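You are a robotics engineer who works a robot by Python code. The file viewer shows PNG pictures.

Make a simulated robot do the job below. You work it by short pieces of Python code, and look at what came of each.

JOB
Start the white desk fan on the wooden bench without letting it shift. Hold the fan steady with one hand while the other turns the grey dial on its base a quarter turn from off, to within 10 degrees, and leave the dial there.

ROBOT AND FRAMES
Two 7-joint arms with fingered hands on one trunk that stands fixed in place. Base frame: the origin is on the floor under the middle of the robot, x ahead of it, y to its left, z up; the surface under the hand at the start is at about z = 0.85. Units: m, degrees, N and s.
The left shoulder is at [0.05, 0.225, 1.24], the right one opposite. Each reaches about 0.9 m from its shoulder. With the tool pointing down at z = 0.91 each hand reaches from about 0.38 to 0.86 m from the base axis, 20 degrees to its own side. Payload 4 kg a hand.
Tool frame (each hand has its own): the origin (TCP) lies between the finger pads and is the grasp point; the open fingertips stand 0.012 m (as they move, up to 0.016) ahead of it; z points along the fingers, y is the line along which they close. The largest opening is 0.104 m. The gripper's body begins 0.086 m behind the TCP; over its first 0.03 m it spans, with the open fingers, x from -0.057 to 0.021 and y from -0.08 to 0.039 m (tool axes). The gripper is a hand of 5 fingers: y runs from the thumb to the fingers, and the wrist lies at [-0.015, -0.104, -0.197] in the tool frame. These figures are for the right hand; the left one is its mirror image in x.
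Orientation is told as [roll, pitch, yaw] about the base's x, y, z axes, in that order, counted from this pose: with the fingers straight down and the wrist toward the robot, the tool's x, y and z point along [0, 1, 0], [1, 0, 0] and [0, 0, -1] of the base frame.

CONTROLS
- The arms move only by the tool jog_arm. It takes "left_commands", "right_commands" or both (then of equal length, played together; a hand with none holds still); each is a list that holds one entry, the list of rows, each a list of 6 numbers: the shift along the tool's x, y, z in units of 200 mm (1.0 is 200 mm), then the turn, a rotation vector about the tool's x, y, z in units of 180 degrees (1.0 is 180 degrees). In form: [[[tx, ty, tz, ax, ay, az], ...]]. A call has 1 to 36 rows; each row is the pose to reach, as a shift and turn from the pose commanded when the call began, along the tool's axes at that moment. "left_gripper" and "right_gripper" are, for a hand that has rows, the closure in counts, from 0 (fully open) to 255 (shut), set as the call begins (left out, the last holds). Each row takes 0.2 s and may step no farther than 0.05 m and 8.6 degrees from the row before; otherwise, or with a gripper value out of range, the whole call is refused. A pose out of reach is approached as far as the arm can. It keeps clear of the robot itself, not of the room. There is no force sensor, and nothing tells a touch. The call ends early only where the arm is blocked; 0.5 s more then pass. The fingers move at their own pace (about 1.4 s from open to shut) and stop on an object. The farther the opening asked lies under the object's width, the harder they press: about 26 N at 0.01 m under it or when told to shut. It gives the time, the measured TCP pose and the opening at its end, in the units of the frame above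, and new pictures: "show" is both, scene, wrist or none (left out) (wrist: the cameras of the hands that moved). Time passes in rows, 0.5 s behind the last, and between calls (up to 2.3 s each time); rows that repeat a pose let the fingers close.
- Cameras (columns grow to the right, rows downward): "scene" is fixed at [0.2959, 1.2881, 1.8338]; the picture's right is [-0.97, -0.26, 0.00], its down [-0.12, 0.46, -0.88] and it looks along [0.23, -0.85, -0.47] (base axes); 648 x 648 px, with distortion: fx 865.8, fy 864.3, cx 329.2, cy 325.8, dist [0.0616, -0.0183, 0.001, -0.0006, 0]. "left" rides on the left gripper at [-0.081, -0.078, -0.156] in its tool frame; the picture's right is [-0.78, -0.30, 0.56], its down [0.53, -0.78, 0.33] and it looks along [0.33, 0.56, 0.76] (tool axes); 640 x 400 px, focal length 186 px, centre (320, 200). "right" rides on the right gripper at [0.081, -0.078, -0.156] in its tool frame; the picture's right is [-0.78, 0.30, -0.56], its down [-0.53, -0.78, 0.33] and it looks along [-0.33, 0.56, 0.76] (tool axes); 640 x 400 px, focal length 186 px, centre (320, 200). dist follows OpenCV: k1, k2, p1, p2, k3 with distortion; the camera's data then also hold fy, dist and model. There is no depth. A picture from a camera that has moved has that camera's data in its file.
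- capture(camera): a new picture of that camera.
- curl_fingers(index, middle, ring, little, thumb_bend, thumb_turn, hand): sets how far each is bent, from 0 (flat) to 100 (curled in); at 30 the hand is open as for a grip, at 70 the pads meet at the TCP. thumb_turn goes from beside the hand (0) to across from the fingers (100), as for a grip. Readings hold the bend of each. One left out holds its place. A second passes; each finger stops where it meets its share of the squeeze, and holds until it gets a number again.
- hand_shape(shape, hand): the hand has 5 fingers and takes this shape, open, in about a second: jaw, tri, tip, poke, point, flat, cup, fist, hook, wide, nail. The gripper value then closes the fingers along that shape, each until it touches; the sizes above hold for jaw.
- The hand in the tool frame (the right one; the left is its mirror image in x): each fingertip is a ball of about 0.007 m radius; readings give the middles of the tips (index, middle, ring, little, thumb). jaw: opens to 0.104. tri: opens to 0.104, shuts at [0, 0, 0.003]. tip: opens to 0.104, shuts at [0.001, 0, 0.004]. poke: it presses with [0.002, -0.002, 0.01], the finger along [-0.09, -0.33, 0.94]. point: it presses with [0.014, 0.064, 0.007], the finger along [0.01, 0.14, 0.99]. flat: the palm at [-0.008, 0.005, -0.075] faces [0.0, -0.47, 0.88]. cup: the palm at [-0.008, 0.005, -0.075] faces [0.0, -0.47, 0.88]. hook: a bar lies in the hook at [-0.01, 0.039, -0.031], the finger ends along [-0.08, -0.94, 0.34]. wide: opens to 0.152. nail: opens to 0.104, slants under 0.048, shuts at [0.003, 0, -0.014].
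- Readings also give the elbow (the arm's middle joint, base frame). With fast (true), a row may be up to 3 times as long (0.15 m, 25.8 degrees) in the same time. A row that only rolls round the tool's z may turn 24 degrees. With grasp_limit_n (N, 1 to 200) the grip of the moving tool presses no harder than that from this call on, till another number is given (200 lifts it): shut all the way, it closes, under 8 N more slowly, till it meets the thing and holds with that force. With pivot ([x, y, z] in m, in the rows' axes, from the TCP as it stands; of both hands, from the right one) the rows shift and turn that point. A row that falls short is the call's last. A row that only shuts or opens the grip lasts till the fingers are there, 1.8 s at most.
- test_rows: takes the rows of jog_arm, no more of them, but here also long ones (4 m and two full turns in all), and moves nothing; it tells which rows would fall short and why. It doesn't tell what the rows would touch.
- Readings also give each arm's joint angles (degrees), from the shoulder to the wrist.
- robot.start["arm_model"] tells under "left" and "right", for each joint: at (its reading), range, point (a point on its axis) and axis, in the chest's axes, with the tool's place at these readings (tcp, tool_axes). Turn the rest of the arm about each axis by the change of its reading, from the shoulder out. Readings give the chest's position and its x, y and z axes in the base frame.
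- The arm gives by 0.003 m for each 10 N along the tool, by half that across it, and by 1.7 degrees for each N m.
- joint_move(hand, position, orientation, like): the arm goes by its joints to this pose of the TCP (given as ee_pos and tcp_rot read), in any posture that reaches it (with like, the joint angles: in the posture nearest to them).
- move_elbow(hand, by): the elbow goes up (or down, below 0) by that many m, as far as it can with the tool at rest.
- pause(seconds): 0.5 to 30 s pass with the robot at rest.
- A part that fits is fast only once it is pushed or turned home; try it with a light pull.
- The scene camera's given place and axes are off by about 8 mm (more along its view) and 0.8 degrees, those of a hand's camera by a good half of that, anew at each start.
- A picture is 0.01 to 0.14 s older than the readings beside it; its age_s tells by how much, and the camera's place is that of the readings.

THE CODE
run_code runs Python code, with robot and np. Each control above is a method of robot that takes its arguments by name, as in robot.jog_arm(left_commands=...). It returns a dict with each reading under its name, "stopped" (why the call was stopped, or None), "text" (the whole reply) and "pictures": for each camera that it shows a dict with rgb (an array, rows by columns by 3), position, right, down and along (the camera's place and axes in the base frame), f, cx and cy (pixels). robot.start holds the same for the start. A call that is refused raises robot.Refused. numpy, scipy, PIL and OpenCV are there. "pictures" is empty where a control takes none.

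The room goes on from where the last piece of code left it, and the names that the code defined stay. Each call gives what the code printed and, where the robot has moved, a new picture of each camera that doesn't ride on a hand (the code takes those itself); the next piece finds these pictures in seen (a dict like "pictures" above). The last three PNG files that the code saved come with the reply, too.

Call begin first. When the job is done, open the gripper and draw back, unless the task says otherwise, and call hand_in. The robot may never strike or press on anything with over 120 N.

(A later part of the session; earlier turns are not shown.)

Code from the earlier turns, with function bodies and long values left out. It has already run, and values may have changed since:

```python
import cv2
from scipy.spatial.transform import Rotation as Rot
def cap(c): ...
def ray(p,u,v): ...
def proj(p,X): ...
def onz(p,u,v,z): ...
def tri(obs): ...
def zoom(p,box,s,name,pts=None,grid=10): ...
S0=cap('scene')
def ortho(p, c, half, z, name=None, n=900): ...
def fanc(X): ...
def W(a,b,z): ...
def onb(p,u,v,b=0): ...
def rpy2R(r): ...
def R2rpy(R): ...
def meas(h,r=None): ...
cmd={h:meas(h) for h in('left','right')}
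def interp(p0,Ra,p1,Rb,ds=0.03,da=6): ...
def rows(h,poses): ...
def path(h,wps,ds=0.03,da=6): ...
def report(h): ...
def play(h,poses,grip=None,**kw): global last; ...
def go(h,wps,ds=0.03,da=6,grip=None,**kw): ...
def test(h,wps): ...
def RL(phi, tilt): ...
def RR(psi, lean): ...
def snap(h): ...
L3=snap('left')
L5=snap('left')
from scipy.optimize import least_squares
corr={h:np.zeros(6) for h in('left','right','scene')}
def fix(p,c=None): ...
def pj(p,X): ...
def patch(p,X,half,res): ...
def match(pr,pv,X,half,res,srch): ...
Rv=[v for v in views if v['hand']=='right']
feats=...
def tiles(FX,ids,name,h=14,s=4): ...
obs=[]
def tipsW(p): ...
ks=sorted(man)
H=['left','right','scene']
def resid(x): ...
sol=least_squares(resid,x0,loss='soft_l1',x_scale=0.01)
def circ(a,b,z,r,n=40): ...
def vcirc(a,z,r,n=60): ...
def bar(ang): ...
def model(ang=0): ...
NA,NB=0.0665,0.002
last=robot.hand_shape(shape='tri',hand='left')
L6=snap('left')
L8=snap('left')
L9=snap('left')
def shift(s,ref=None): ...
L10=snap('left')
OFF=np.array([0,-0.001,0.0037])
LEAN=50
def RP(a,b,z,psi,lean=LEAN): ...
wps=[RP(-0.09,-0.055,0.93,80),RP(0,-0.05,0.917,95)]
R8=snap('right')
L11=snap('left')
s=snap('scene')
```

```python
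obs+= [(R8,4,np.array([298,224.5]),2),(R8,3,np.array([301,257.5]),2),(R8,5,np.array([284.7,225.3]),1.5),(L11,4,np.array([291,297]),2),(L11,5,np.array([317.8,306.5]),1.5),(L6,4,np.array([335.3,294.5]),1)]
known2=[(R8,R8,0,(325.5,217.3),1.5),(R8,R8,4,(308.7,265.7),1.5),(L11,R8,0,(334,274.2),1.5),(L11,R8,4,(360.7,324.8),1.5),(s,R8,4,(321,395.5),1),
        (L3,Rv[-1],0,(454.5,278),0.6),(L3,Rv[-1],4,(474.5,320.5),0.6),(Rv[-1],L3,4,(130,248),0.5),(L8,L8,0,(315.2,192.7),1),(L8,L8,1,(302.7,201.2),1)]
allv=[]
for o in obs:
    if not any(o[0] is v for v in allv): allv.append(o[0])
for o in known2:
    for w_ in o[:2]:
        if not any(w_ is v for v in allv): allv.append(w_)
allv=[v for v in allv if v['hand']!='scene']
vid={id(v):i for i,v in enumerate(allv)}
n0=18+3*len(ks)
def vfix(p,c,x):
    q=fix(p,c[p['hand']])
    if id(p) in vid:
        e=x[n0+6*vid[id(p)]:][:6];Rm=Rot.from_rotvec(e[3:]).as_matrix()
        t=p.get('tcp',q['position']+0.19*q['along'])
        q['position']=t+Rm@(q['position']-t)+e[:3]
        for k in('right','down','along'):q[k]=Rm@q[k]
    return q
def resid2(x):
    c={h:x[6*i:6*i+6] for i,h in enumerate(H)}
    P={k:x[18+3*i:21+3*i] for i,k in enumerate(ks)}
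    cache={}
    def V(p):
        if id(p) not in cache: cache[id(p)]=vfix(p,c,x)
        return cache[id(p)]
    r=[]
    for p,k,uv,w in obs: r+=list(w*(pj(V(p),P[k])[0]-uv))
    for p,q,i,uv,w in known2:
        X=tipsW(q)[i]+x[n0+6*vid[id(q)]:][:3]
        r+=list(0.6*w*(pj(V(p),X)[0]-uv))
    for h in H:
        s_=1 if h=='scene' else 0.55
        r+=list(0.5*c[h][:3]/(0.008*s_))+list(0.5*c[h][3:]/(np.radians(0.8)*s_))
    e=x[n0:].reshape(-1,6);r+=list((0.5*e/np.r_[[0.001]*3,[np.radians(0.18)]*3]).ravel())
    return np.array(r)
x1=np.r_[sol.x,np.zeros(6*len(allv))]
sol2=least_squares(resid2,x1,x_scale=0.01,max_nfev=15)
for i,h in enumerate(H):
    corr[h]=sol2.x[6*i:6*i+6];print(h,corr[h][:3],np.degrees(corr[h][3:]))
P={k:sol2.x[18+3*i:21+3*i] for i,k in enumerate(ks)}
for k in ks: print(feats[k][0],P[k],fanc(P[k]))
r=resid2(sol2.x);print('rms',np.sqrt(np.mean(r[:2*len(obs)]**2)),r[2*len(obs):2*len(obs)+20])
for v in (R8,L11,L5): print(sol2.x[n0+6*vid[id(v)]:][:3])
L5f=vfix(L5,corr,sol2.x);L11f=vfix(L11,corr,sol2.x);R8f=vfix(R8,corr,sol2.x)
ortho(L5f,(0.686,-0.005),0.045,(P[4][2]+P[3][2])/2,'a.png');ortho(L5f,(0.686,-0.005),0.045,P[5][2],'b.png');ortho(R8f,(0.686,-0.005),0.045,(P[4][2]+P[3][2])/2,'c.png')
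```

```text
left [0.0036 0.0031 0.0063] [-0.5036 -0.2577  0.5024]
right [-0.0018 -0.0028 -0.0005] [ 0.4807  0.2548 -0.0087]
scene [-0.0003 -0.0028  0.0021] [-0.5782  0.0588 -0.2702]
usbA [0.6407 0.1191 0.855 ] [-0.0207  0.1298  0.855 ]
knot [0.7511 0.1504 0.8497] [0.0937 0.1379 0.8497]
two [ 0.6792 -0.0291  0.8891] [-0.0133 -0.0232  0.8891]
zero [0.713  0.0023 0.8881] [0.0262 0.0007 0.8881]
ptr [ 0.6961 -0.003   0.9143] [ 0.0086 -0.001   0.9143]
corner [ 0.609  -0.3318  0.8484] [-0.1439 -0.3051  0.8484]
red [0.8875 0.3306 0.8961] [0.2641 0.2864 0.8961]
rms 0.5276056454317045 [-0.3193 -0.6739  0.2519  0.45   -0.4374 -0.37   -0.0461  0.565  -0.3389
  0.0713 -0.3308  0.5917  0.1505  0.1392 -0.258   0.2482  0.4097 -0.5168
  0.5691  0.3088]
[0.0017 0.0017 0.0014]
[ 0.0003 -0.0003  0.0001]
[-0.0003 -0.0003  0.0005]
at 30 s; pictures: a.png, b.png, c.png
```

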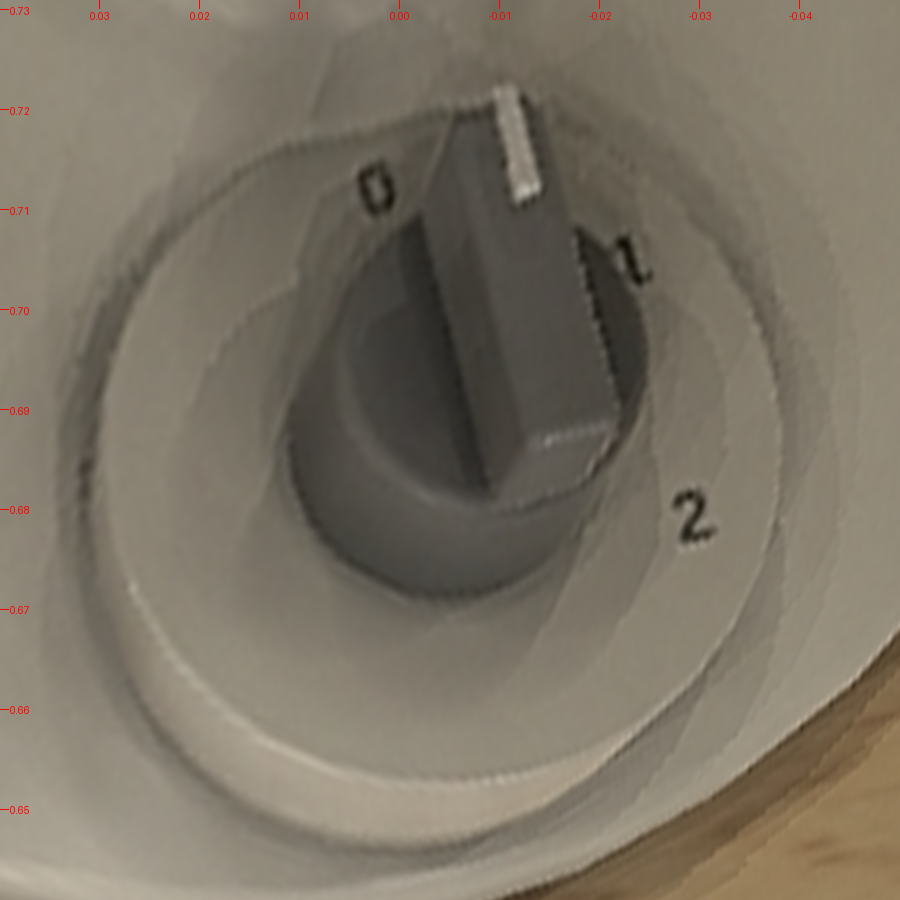

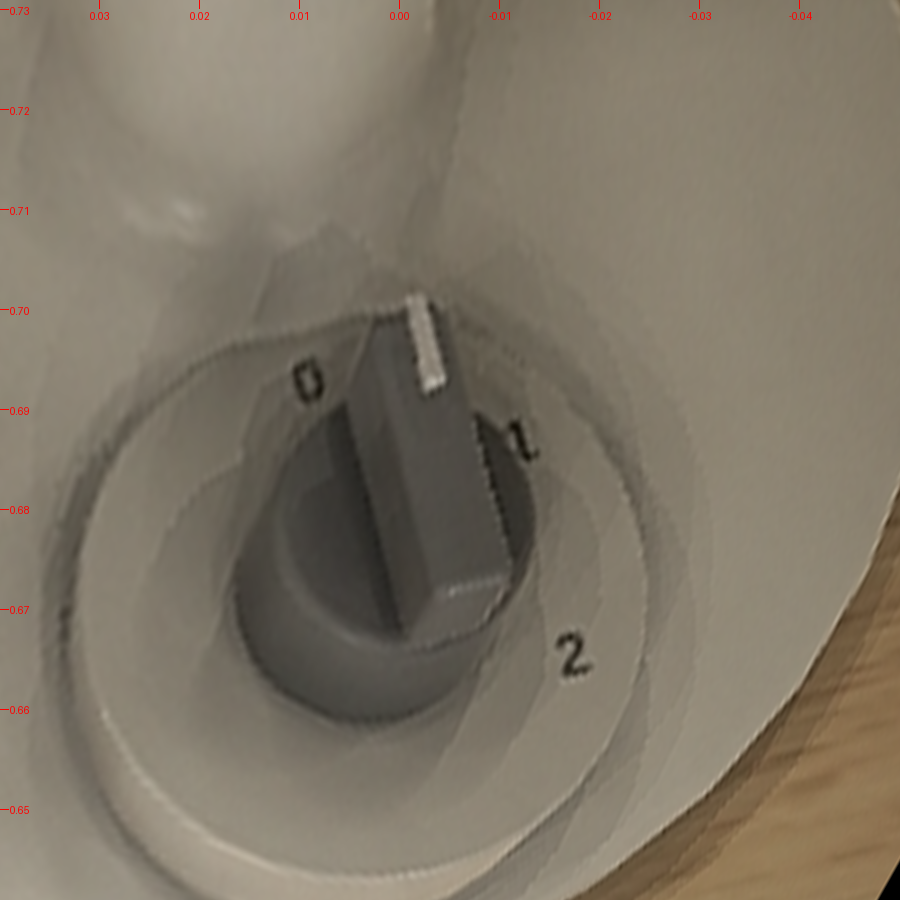

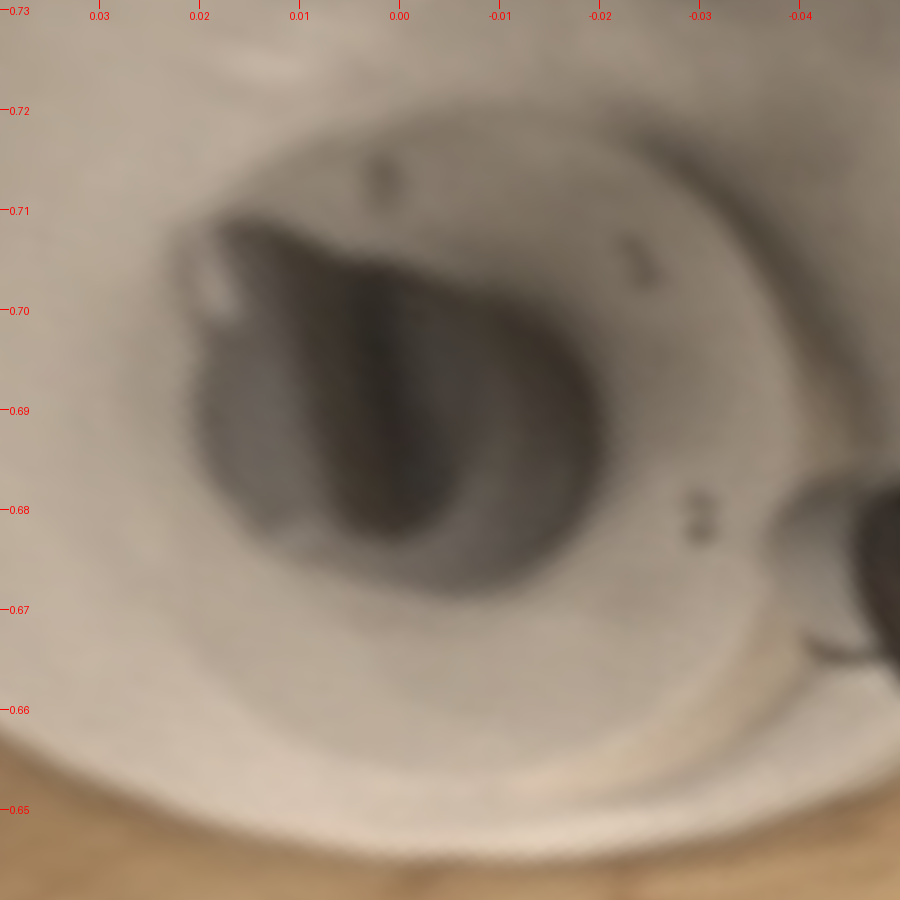

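```python
D=np.array([0.6866,-0.0046,0])
ZP,ZR,ZT=0.8886,0.9015,0.914
def bar(ang):
    t=np.radians(-ang);u=np.array([np.cos(t),np.sin(t)]);v=np.array([-u[1],u[0]])
    pts=[s*u+k*0.0045*v for s in np.linspace(-.0145,.0145,8) for k in(-1,1)]+[0.0145*u,0.01*u]
    return np.array([W(*q,ZT) for q in pts])
def dial(ang=0): return np.vstack([circ(0,0,ZP,0.0155,24),circ(0,0,ZR,0.0155,24),circ(0,0,ZP,0.034),bar(ang)])
def look(ang=0,pts=True):
    global Rn,Ln,sn
    Rn=snap('right');Ln=snap('left');sn=snap('scene');shift(sn)
    print('tips',fanc(tipsW(Rn))[[0,4]])
    P_=np.vstack([dial(ang),tipsW(Rn)[[0,4]]]) if pts else None
    zoom(fix(Ln),(250,250,390,390),7,'a.png',pts=P_,grid=20)
    zoom(fix(Rn),(250,170,390,310),7,'b.png',pts=P_,grid=20)
    zoom(fix(sn),(260,360,360,450),9,'c.png',grid=20)
go('right',[RP(-0.001,-0.02,0.908,93),RP(-0.001,0,0.904,92)],ds=0.006,da=3)
look()
```

```text
right stopped None fan [-0.0009 -0.0022  0.9051] err [-0.0011  0.0004 -0.0013] ang 0.22 open 0.0432 elbow(fan) [-0.432  -0.171   0.9967] q [42.8, 6.8, -20.5, 58.0, 65.2, -58.0, 6.6]
fan shift px (1px~1.8mm) {'motor': (0.02, 0.01, 0.99), 'top': (0.03, -0.02, 0.97), 'baseL': (-0.28, -0.08, 0.96)}
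tips [[ 0.0268  0.002   0.9021]
 [-0.0307 -0.0008  0.9034]]
at 33 s; pictures: scene, a.png, b.png, c.png
```

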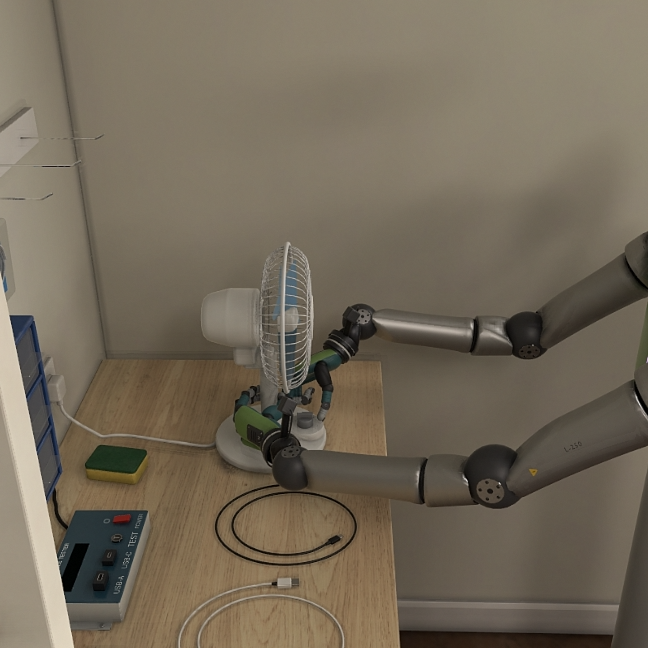

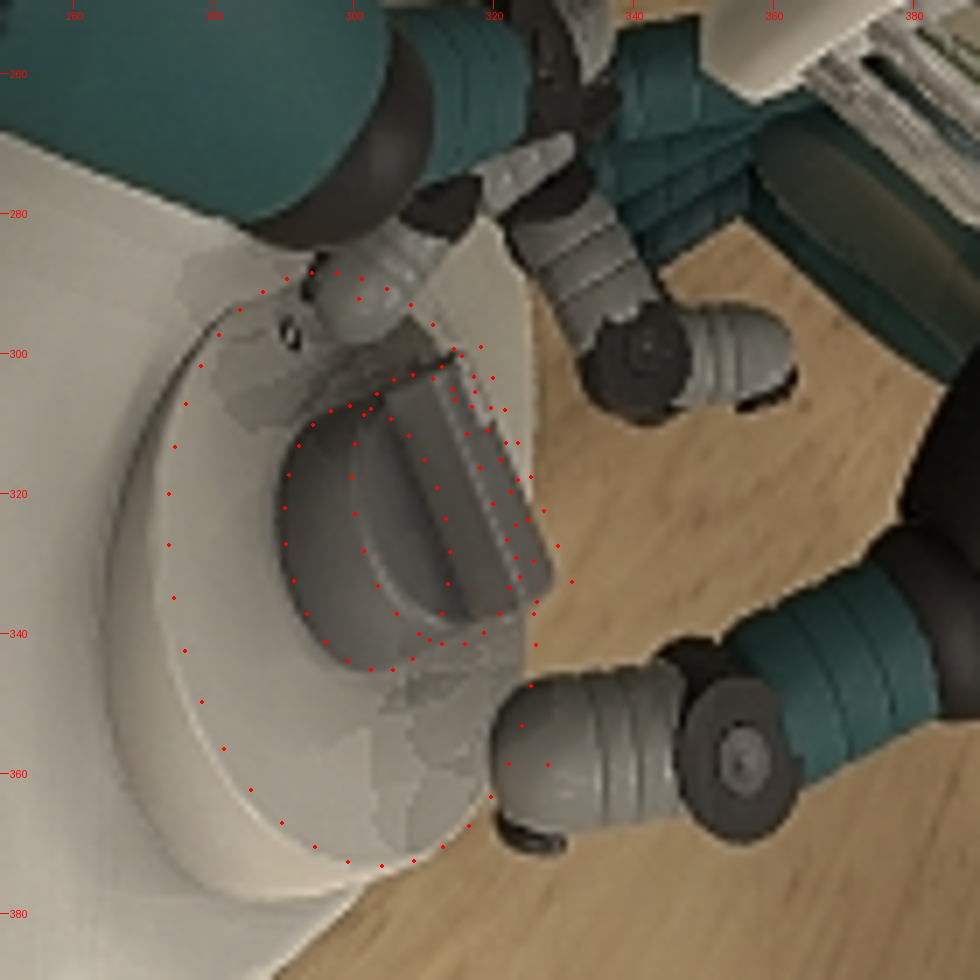

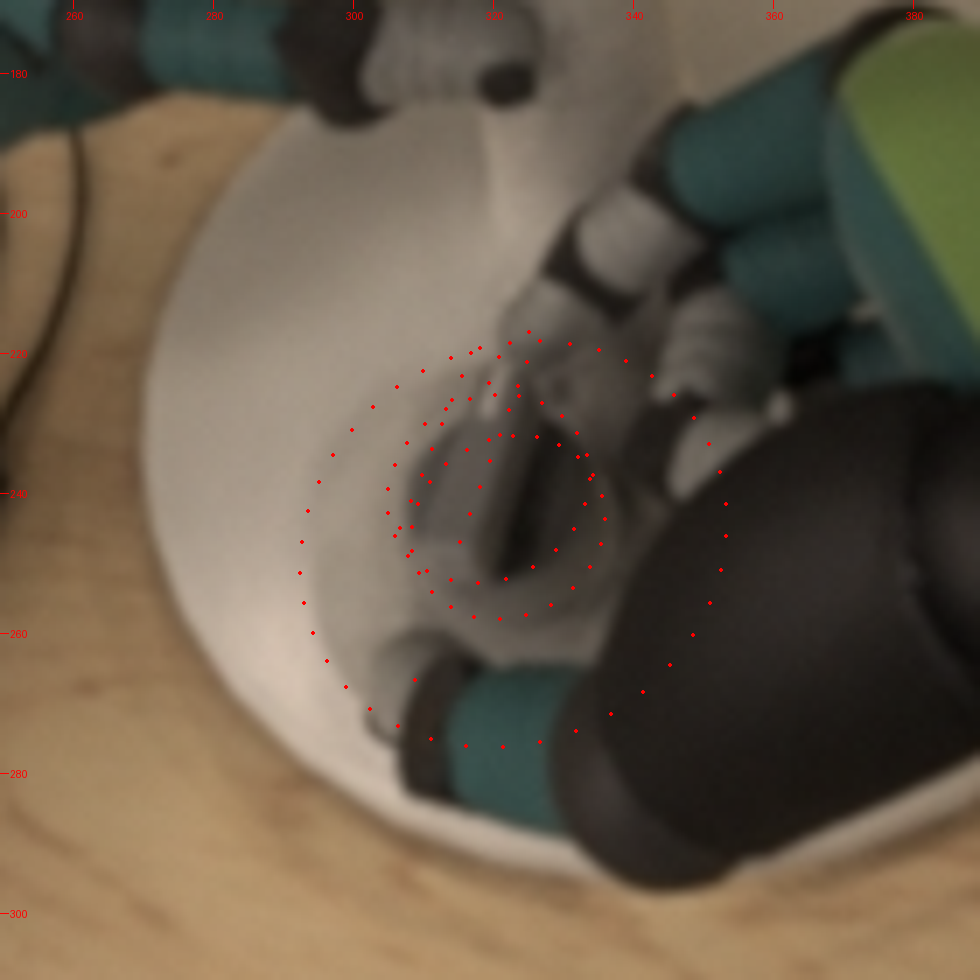

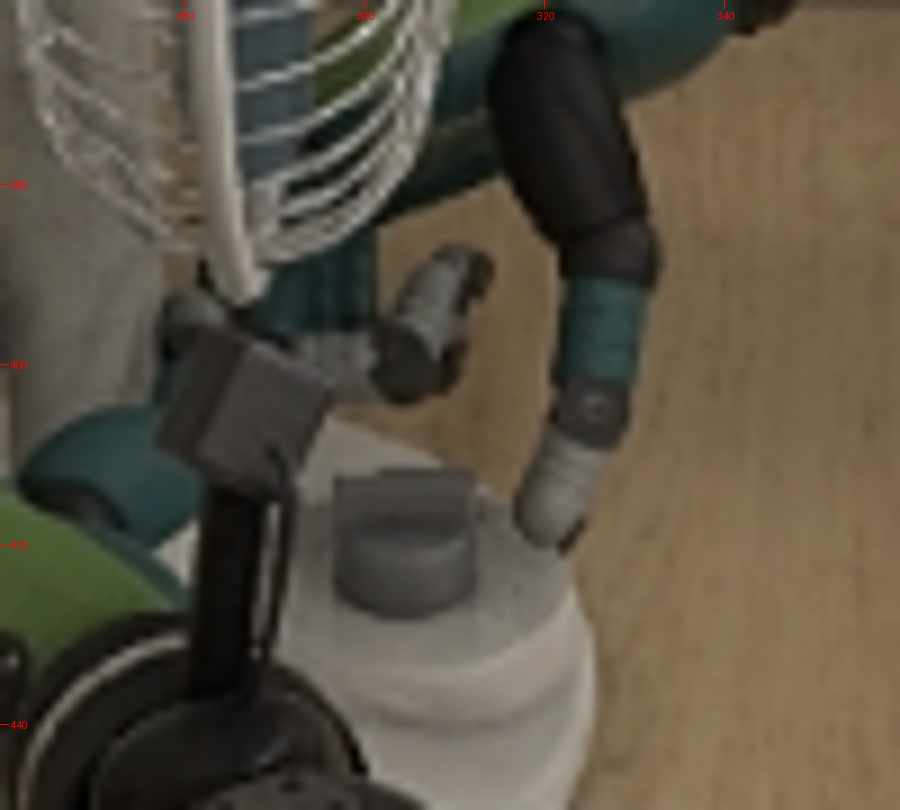

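```python
go('right',[RP(-0.0005,-0.001,0.8998,92)],ds=0.003,da=3)
play('right',[cmd['right']]*3,grip=255,grasp_limit_n=6)
print(last['left_opening'])
look()
```

```text
right stopped None fan [ 0.0003 -0.0034  0.9024] err [-0.0004  0.0003  0.0002] ang 0.36 open 0.0432 elbow(fan) [-0.4295 -0.1716  0.9983] q [42.9, 6.6, -20.3, 57.0, 65.6, -57.7, 5.7]
right stopped None fan [ 0.0005 -0.0035  0.9024] err [-0.0002  0.0003  0.0002] ang 0.28 open 0.0252 elbow(fan) [-0.4295 -0.1716  0.9983] q [42.9, 6.6, -20.3, 57.0, 65.6, -57.7, 5.7]
0.0239
fan shift px (1px~1.8mm) {'motor': (0.02, 0.01, 0.99), 'top': (0.03, -0.02, 0.97), 'baseL': (-0.28, -0.09, 0.96)}
tips [[ 0.019   0.001   0.8996]
 [-0.0219 -0.0021  0.9005]]
at 35 s; pictures: scene, a.png, b.png, c.png
```

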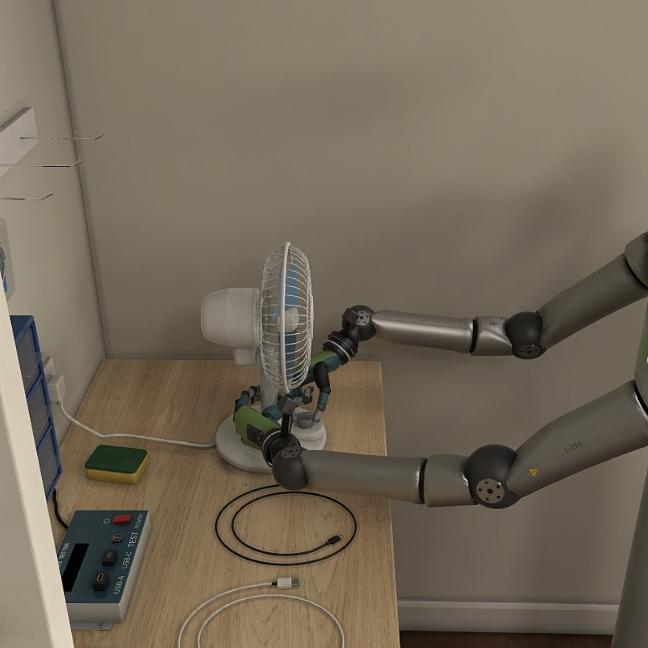

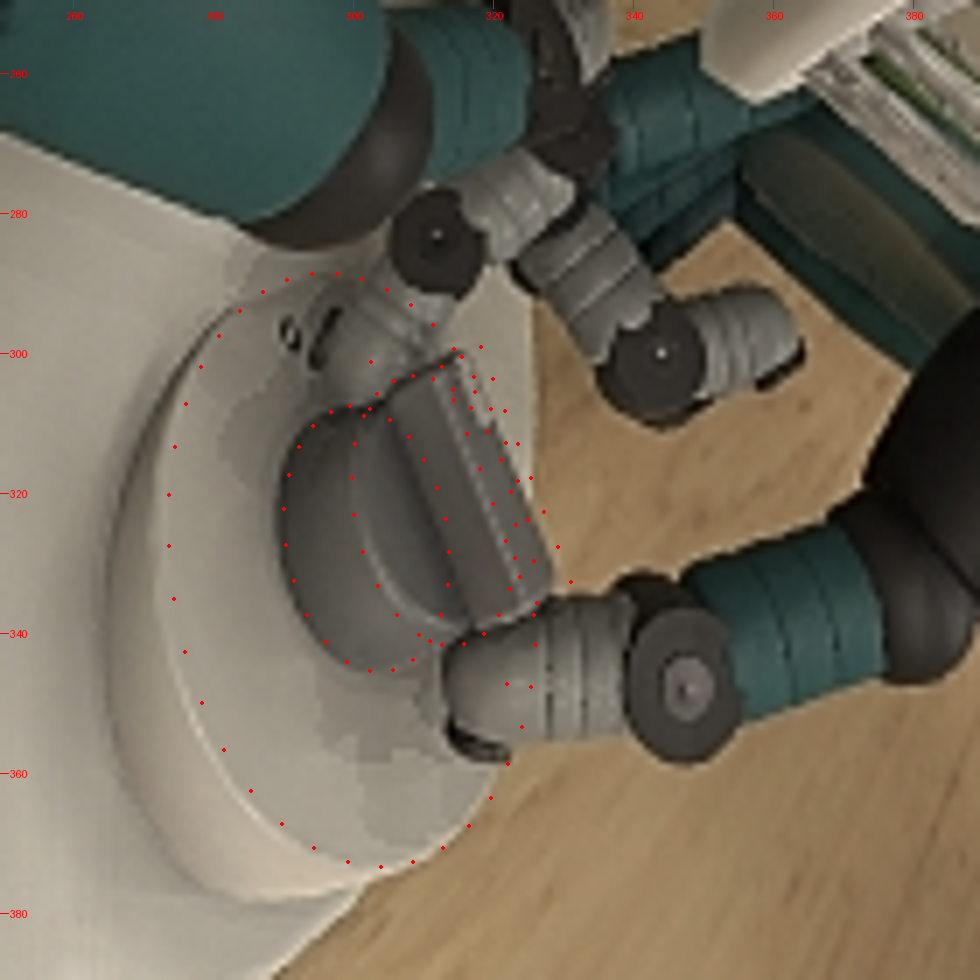

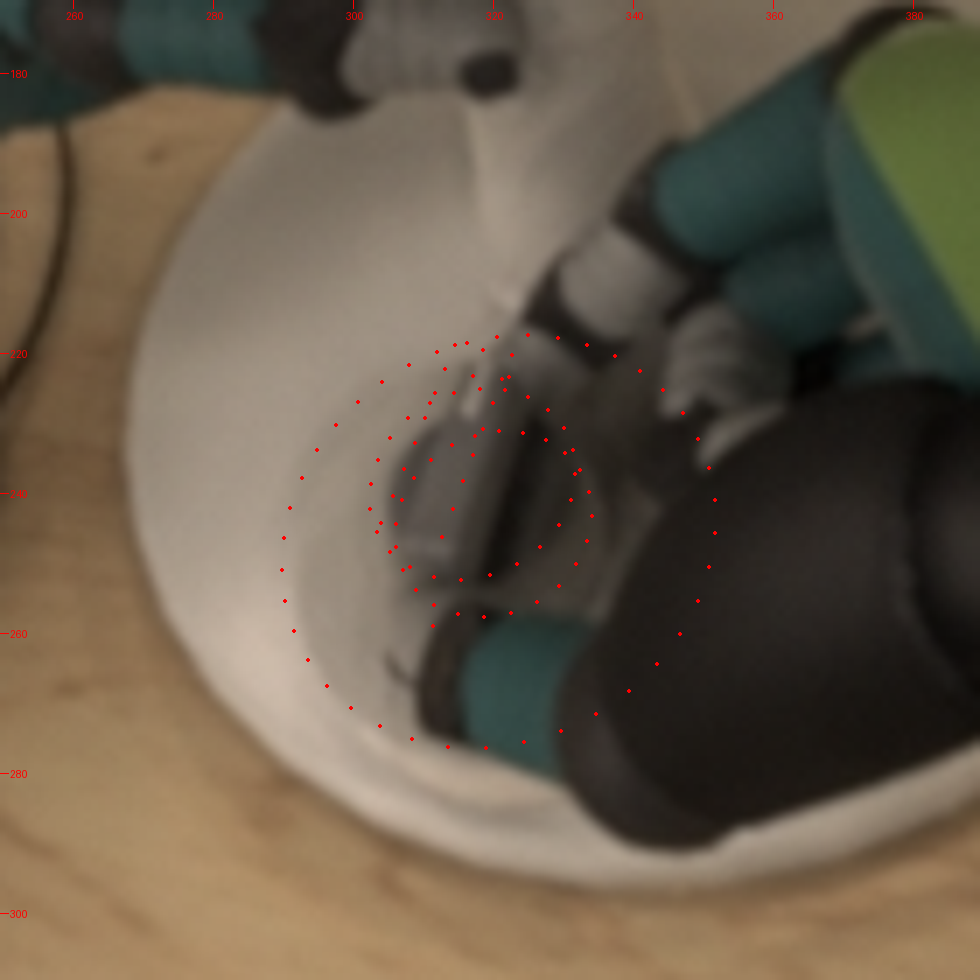

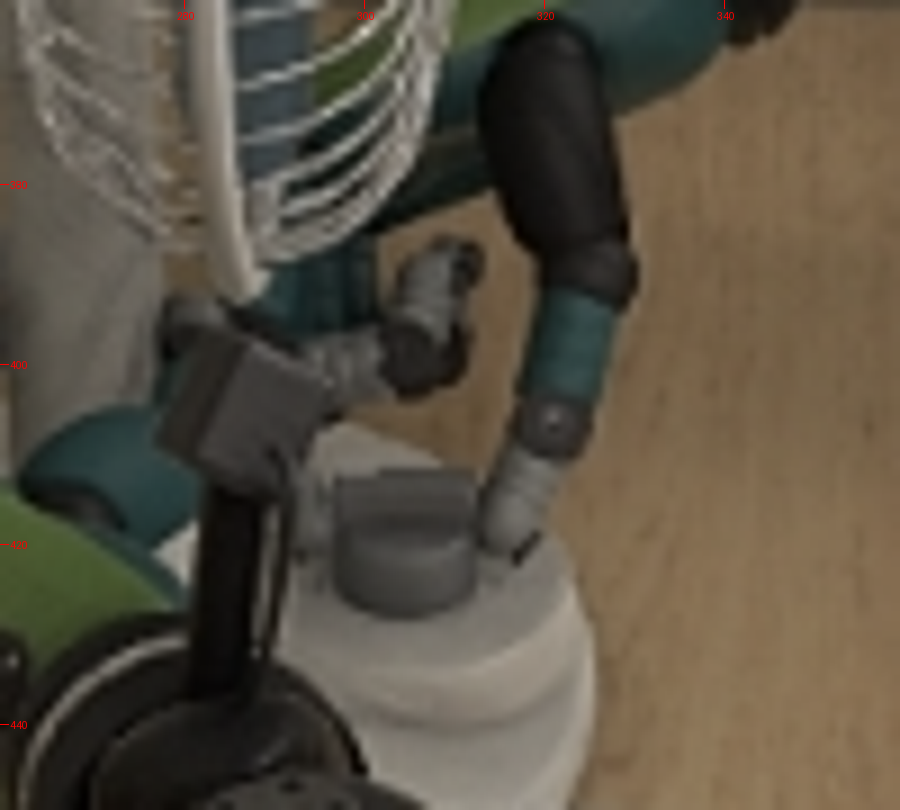

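```python
play('right',[cmd['right']]*3,grip=255,grasp_limit_n=18)
turned=0
PIV=W(0,-0.0008,0)
def turn(deg,step=2.5):
    global turned
    p0,Ra=cmd['right'];n=int(np.ceil(abs(deg)/step));ps=[]
    for i in range(1,n+1):
        M=Rot.from_rotvec([0,0,-np.radians(deg*i/n)]).as_matrix()
        ps.append((PIV+M@(p0-PIV),M@Ra))
    ok=play('right',ps);turned+=deg;print('turned',turned,'left opening',last['left_opening'],fanc(last['left_ee_pos']));return ok
turn(20)
look(20)
```

```text
right stopped None fan [-0.0002 -0.0045  0.9007] err [-0.0007 -0.0008 -0.0015] ang 0.30 open 0.0242 elbow(fan) [-0.4294 -0.1708  0.9988] q [42.9, 6.6, -20.4, 57.0, 65.5, -57.7, 5.7]
right stopped None fan [-0.0012 -0.0054  0.9013] err [-0.0004 -0.0017 -0.0009] ang 0.32 open 0.0227 elbow(fan) [-0.4727 -0.1936  0.9728] q [36.0, 12.3, -30.5, 74.4, 44.5, -44.1, 43.0]
turned 20 left opening 0.0229 [0.0673 0.0017 0.9515]
fan shift px (1px~1.8mm) {'motor': (0.02, 0.01, 0.99), 'top': (0.03, -0.02, 0.97), 'baseL': (-0.25, -0.09, 0.96)}
tips [[ 0.0171 -0.0078  0.8988]
 [-0.0208  0.0036  0.9007]]
at 38 s; pictures: scene, a.png, b.png, c.png
```

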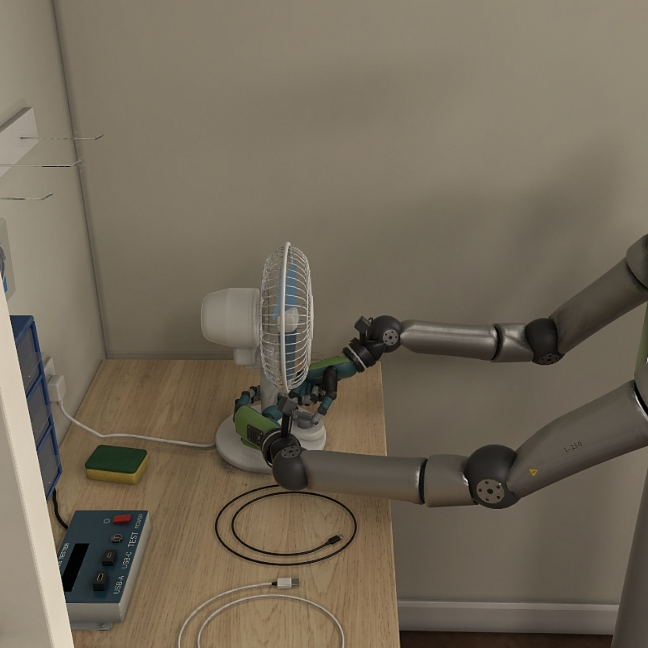

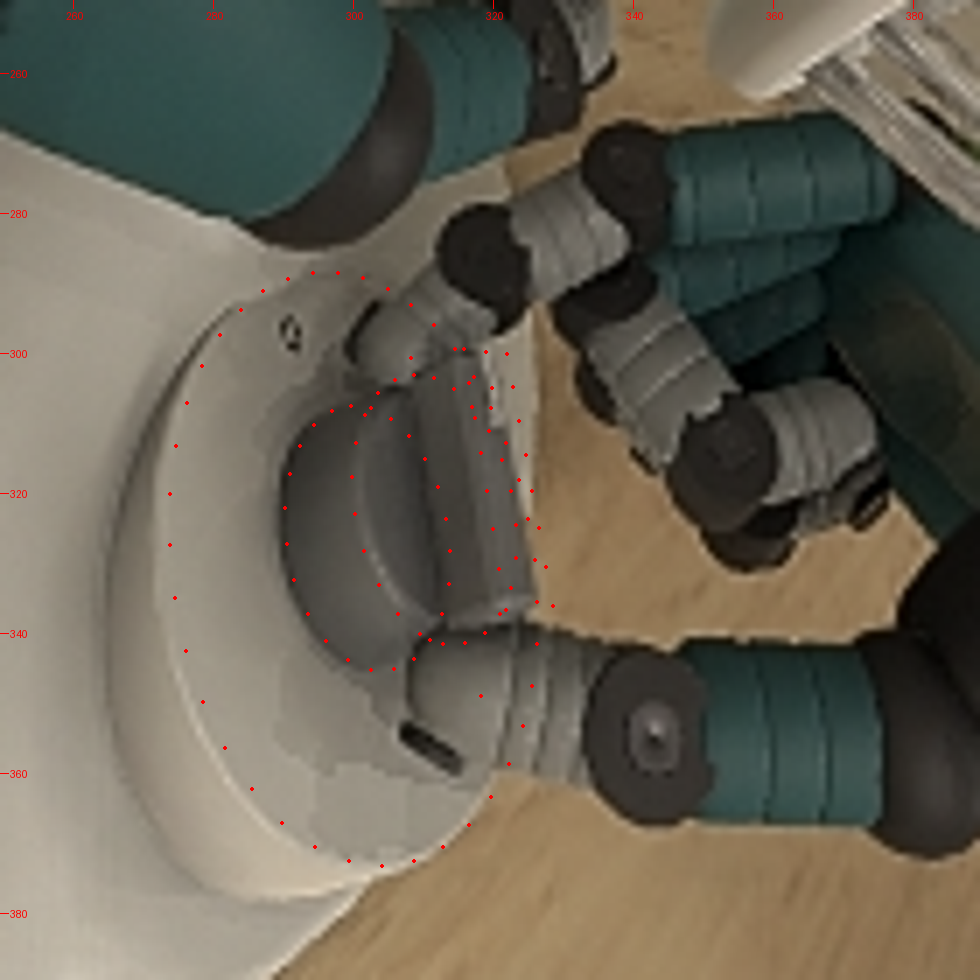

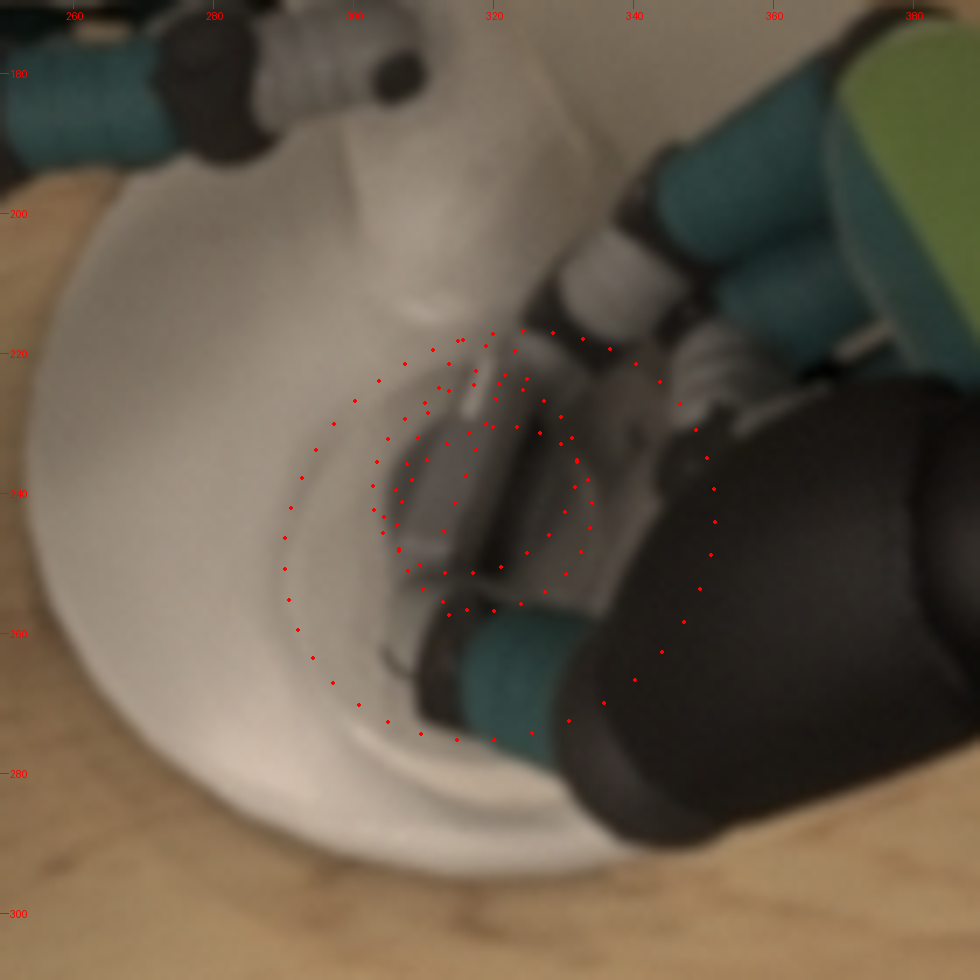

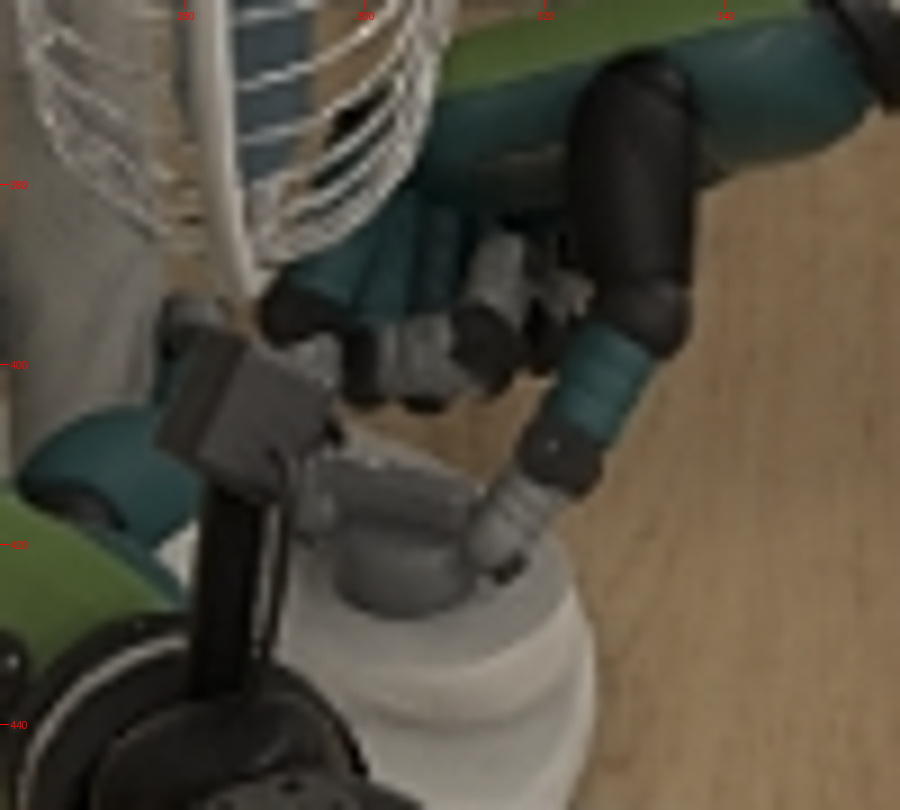

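```python
turn(20)
if fanc(last['right_elbow'])[1]>-0.235: turn(20)
look(turned)
zoom(fix(sn),(240,260,440,470),5,'c.png',grid=20)
```

```text
right stopped None fan [-0.0022 -0.0036  0.9018] err [-0.0007 -0.0003 -0.0004] ang 0.36 open 0.0227 elbow(fan) [-0.4877 -0.1795  0.9537] q [31.7, 11.1, -35.3, 83.6, 9.3, -46.7, 83.0]
turned 40 left opening 0.0232 [0.0673 0.0016 0.9515]
right stopped None fan [-0.0035 -0.0037  0.9022] err [-0.001  -0.0011  0.    ] ang 0.32 open 0.0221 elbow(fan) [-0.4812 -0.153   0.9522] q [32.0, 6.7, -41.2, 84.5, -15.3, -60.7, 111.5]
turned 60 left opening 0.0232 [0.0672 0.0016 0.9515]
fan shift px (1px~1.8mm) {'motor': (0.11, 0.04, 0.99), 'top': (0.03, -0.02, 0.96), 'baseL': (-0.22, -0.11, 0.95)}
tips [[ 0.0089 -0.0173  0.8997]
 [-0.0127  0.0159  0.8996]]
at 42 s; pictures: scene, a.png, b.png, c.png
```

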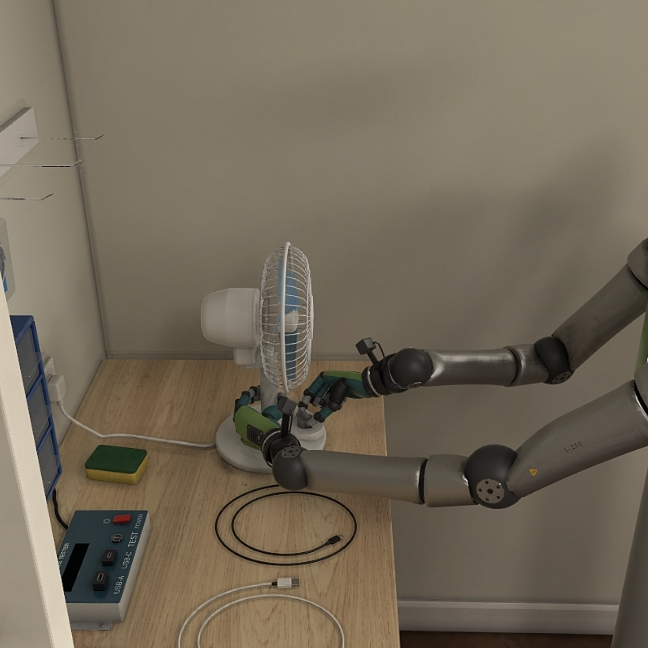

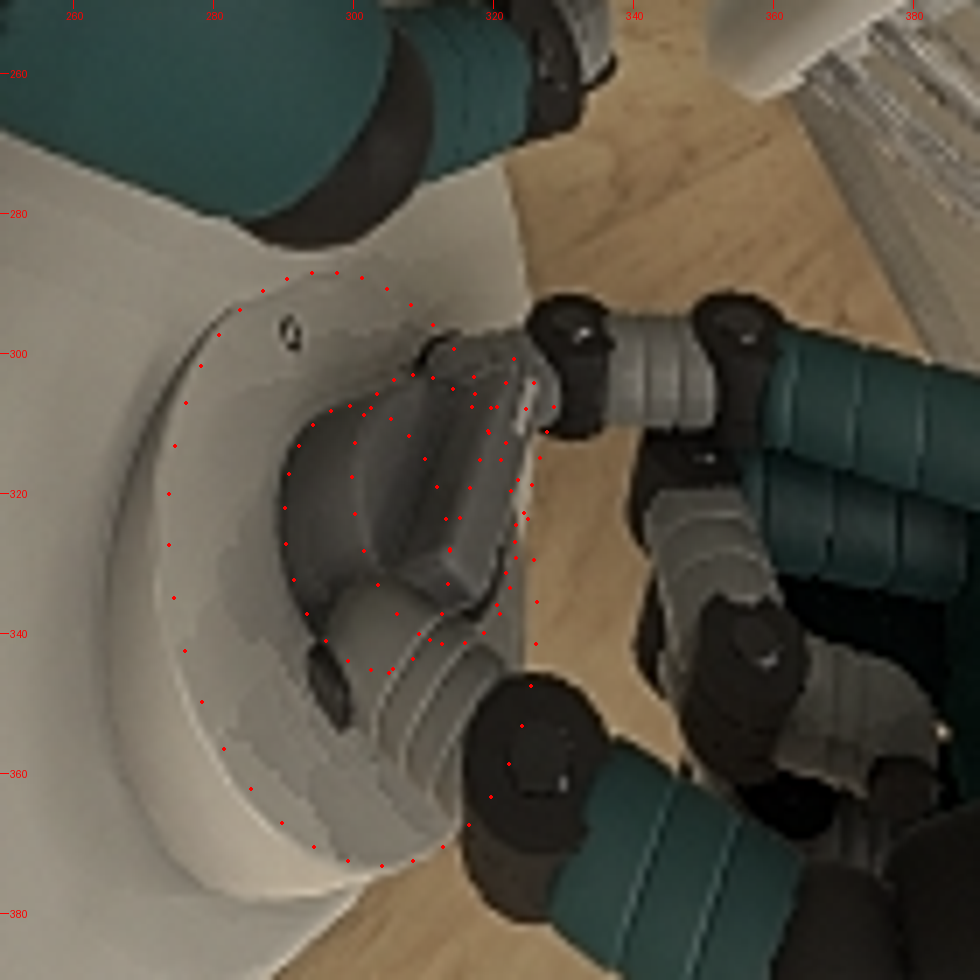

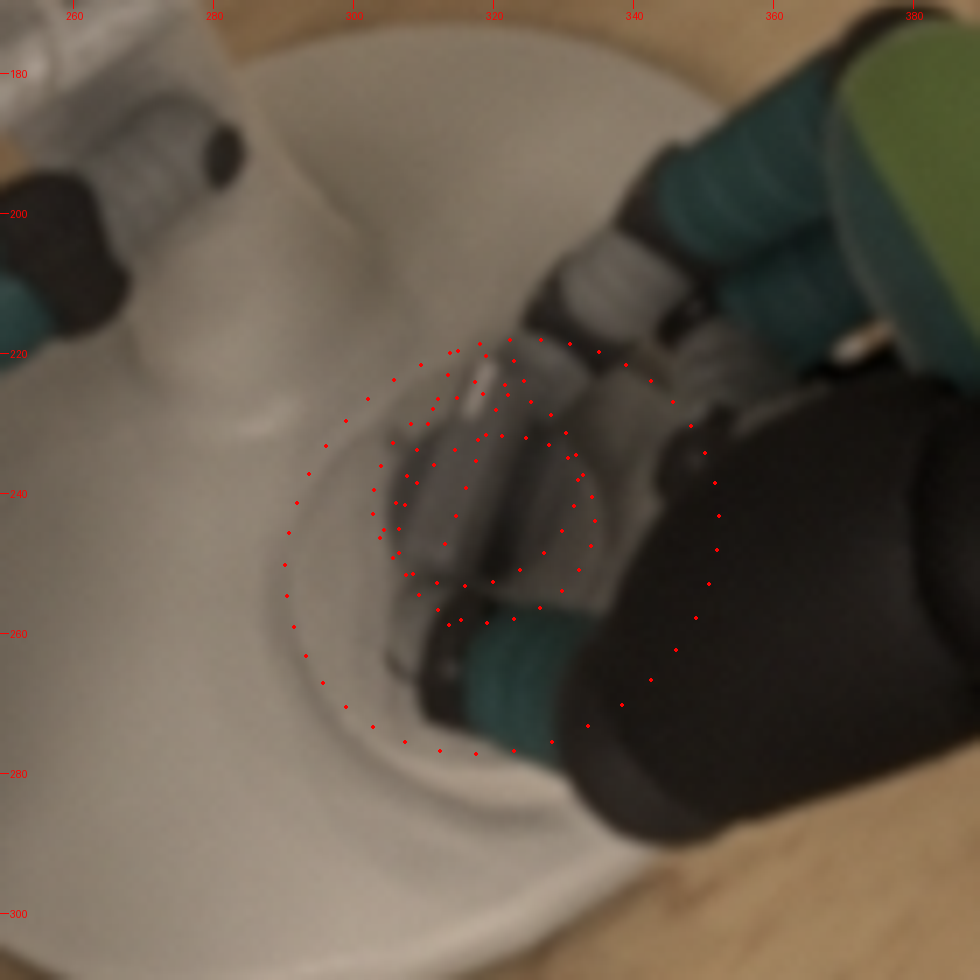

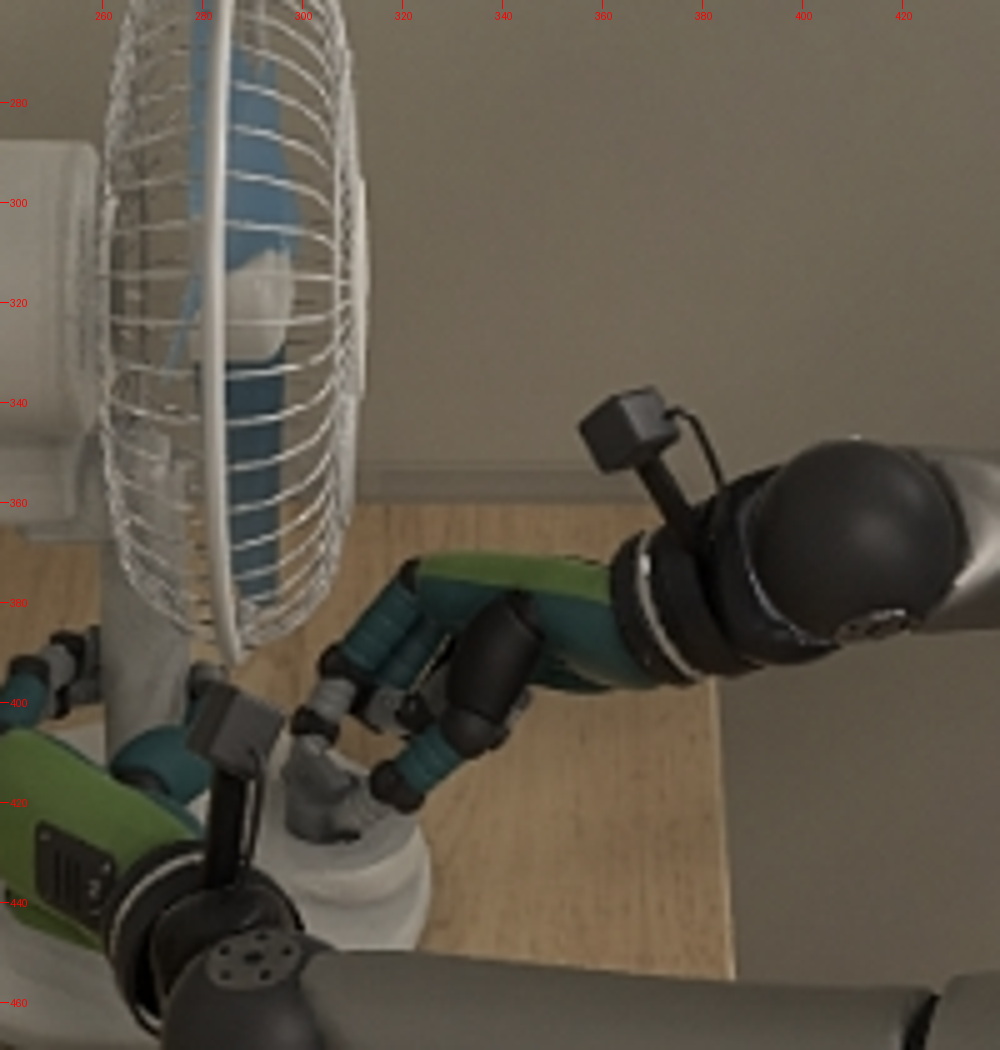

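```python
turn(15);turn(14.5)
look(90)
zoom(fix(sn),(240,260,440,470),5,'c.png',grid=20)
```

```text
right stopped None fan [-0.003  -0.0038  0.902 ] err [ 0.     -0.0016 -0.0002] ang 0.32 open 0.0218 elbow(fan) [-0.4734 -0.1074  0.9494] q [32.0, -0.8, -41.3, 80.0, -29.5, -71.8, 123.2]
turned 75 left opening 0.0232 [0.0672 0.0015 0.9515]
right stopped None fan [-0.0045 -0.001   0.9023] err [-0.0016  0.0001  0.0001] ang 0.32 open 0.0218 elbow(fan) [-0.4371 -0.0918  0.9769] q [38.9, -3.7, -49.7, 71.4, -30.9, -85.6, 139.2]
turned 89.5 left opening 0.0232 [0.0671 0.0016 0.9516]
fan shift px (1px~1.8mm) {'motor': (-0.04, 0.06, 0.95), 'top': (0.02, -0.01, 0.94), 'baseL': (-0.22, -0.1, 0.95)}
tips [[-0.0004 -0.019   0.8998]
 [-0.0029  0.0205  0.8996]]
at 47 s; pictures: scene, a.png, b.png, c.png
```

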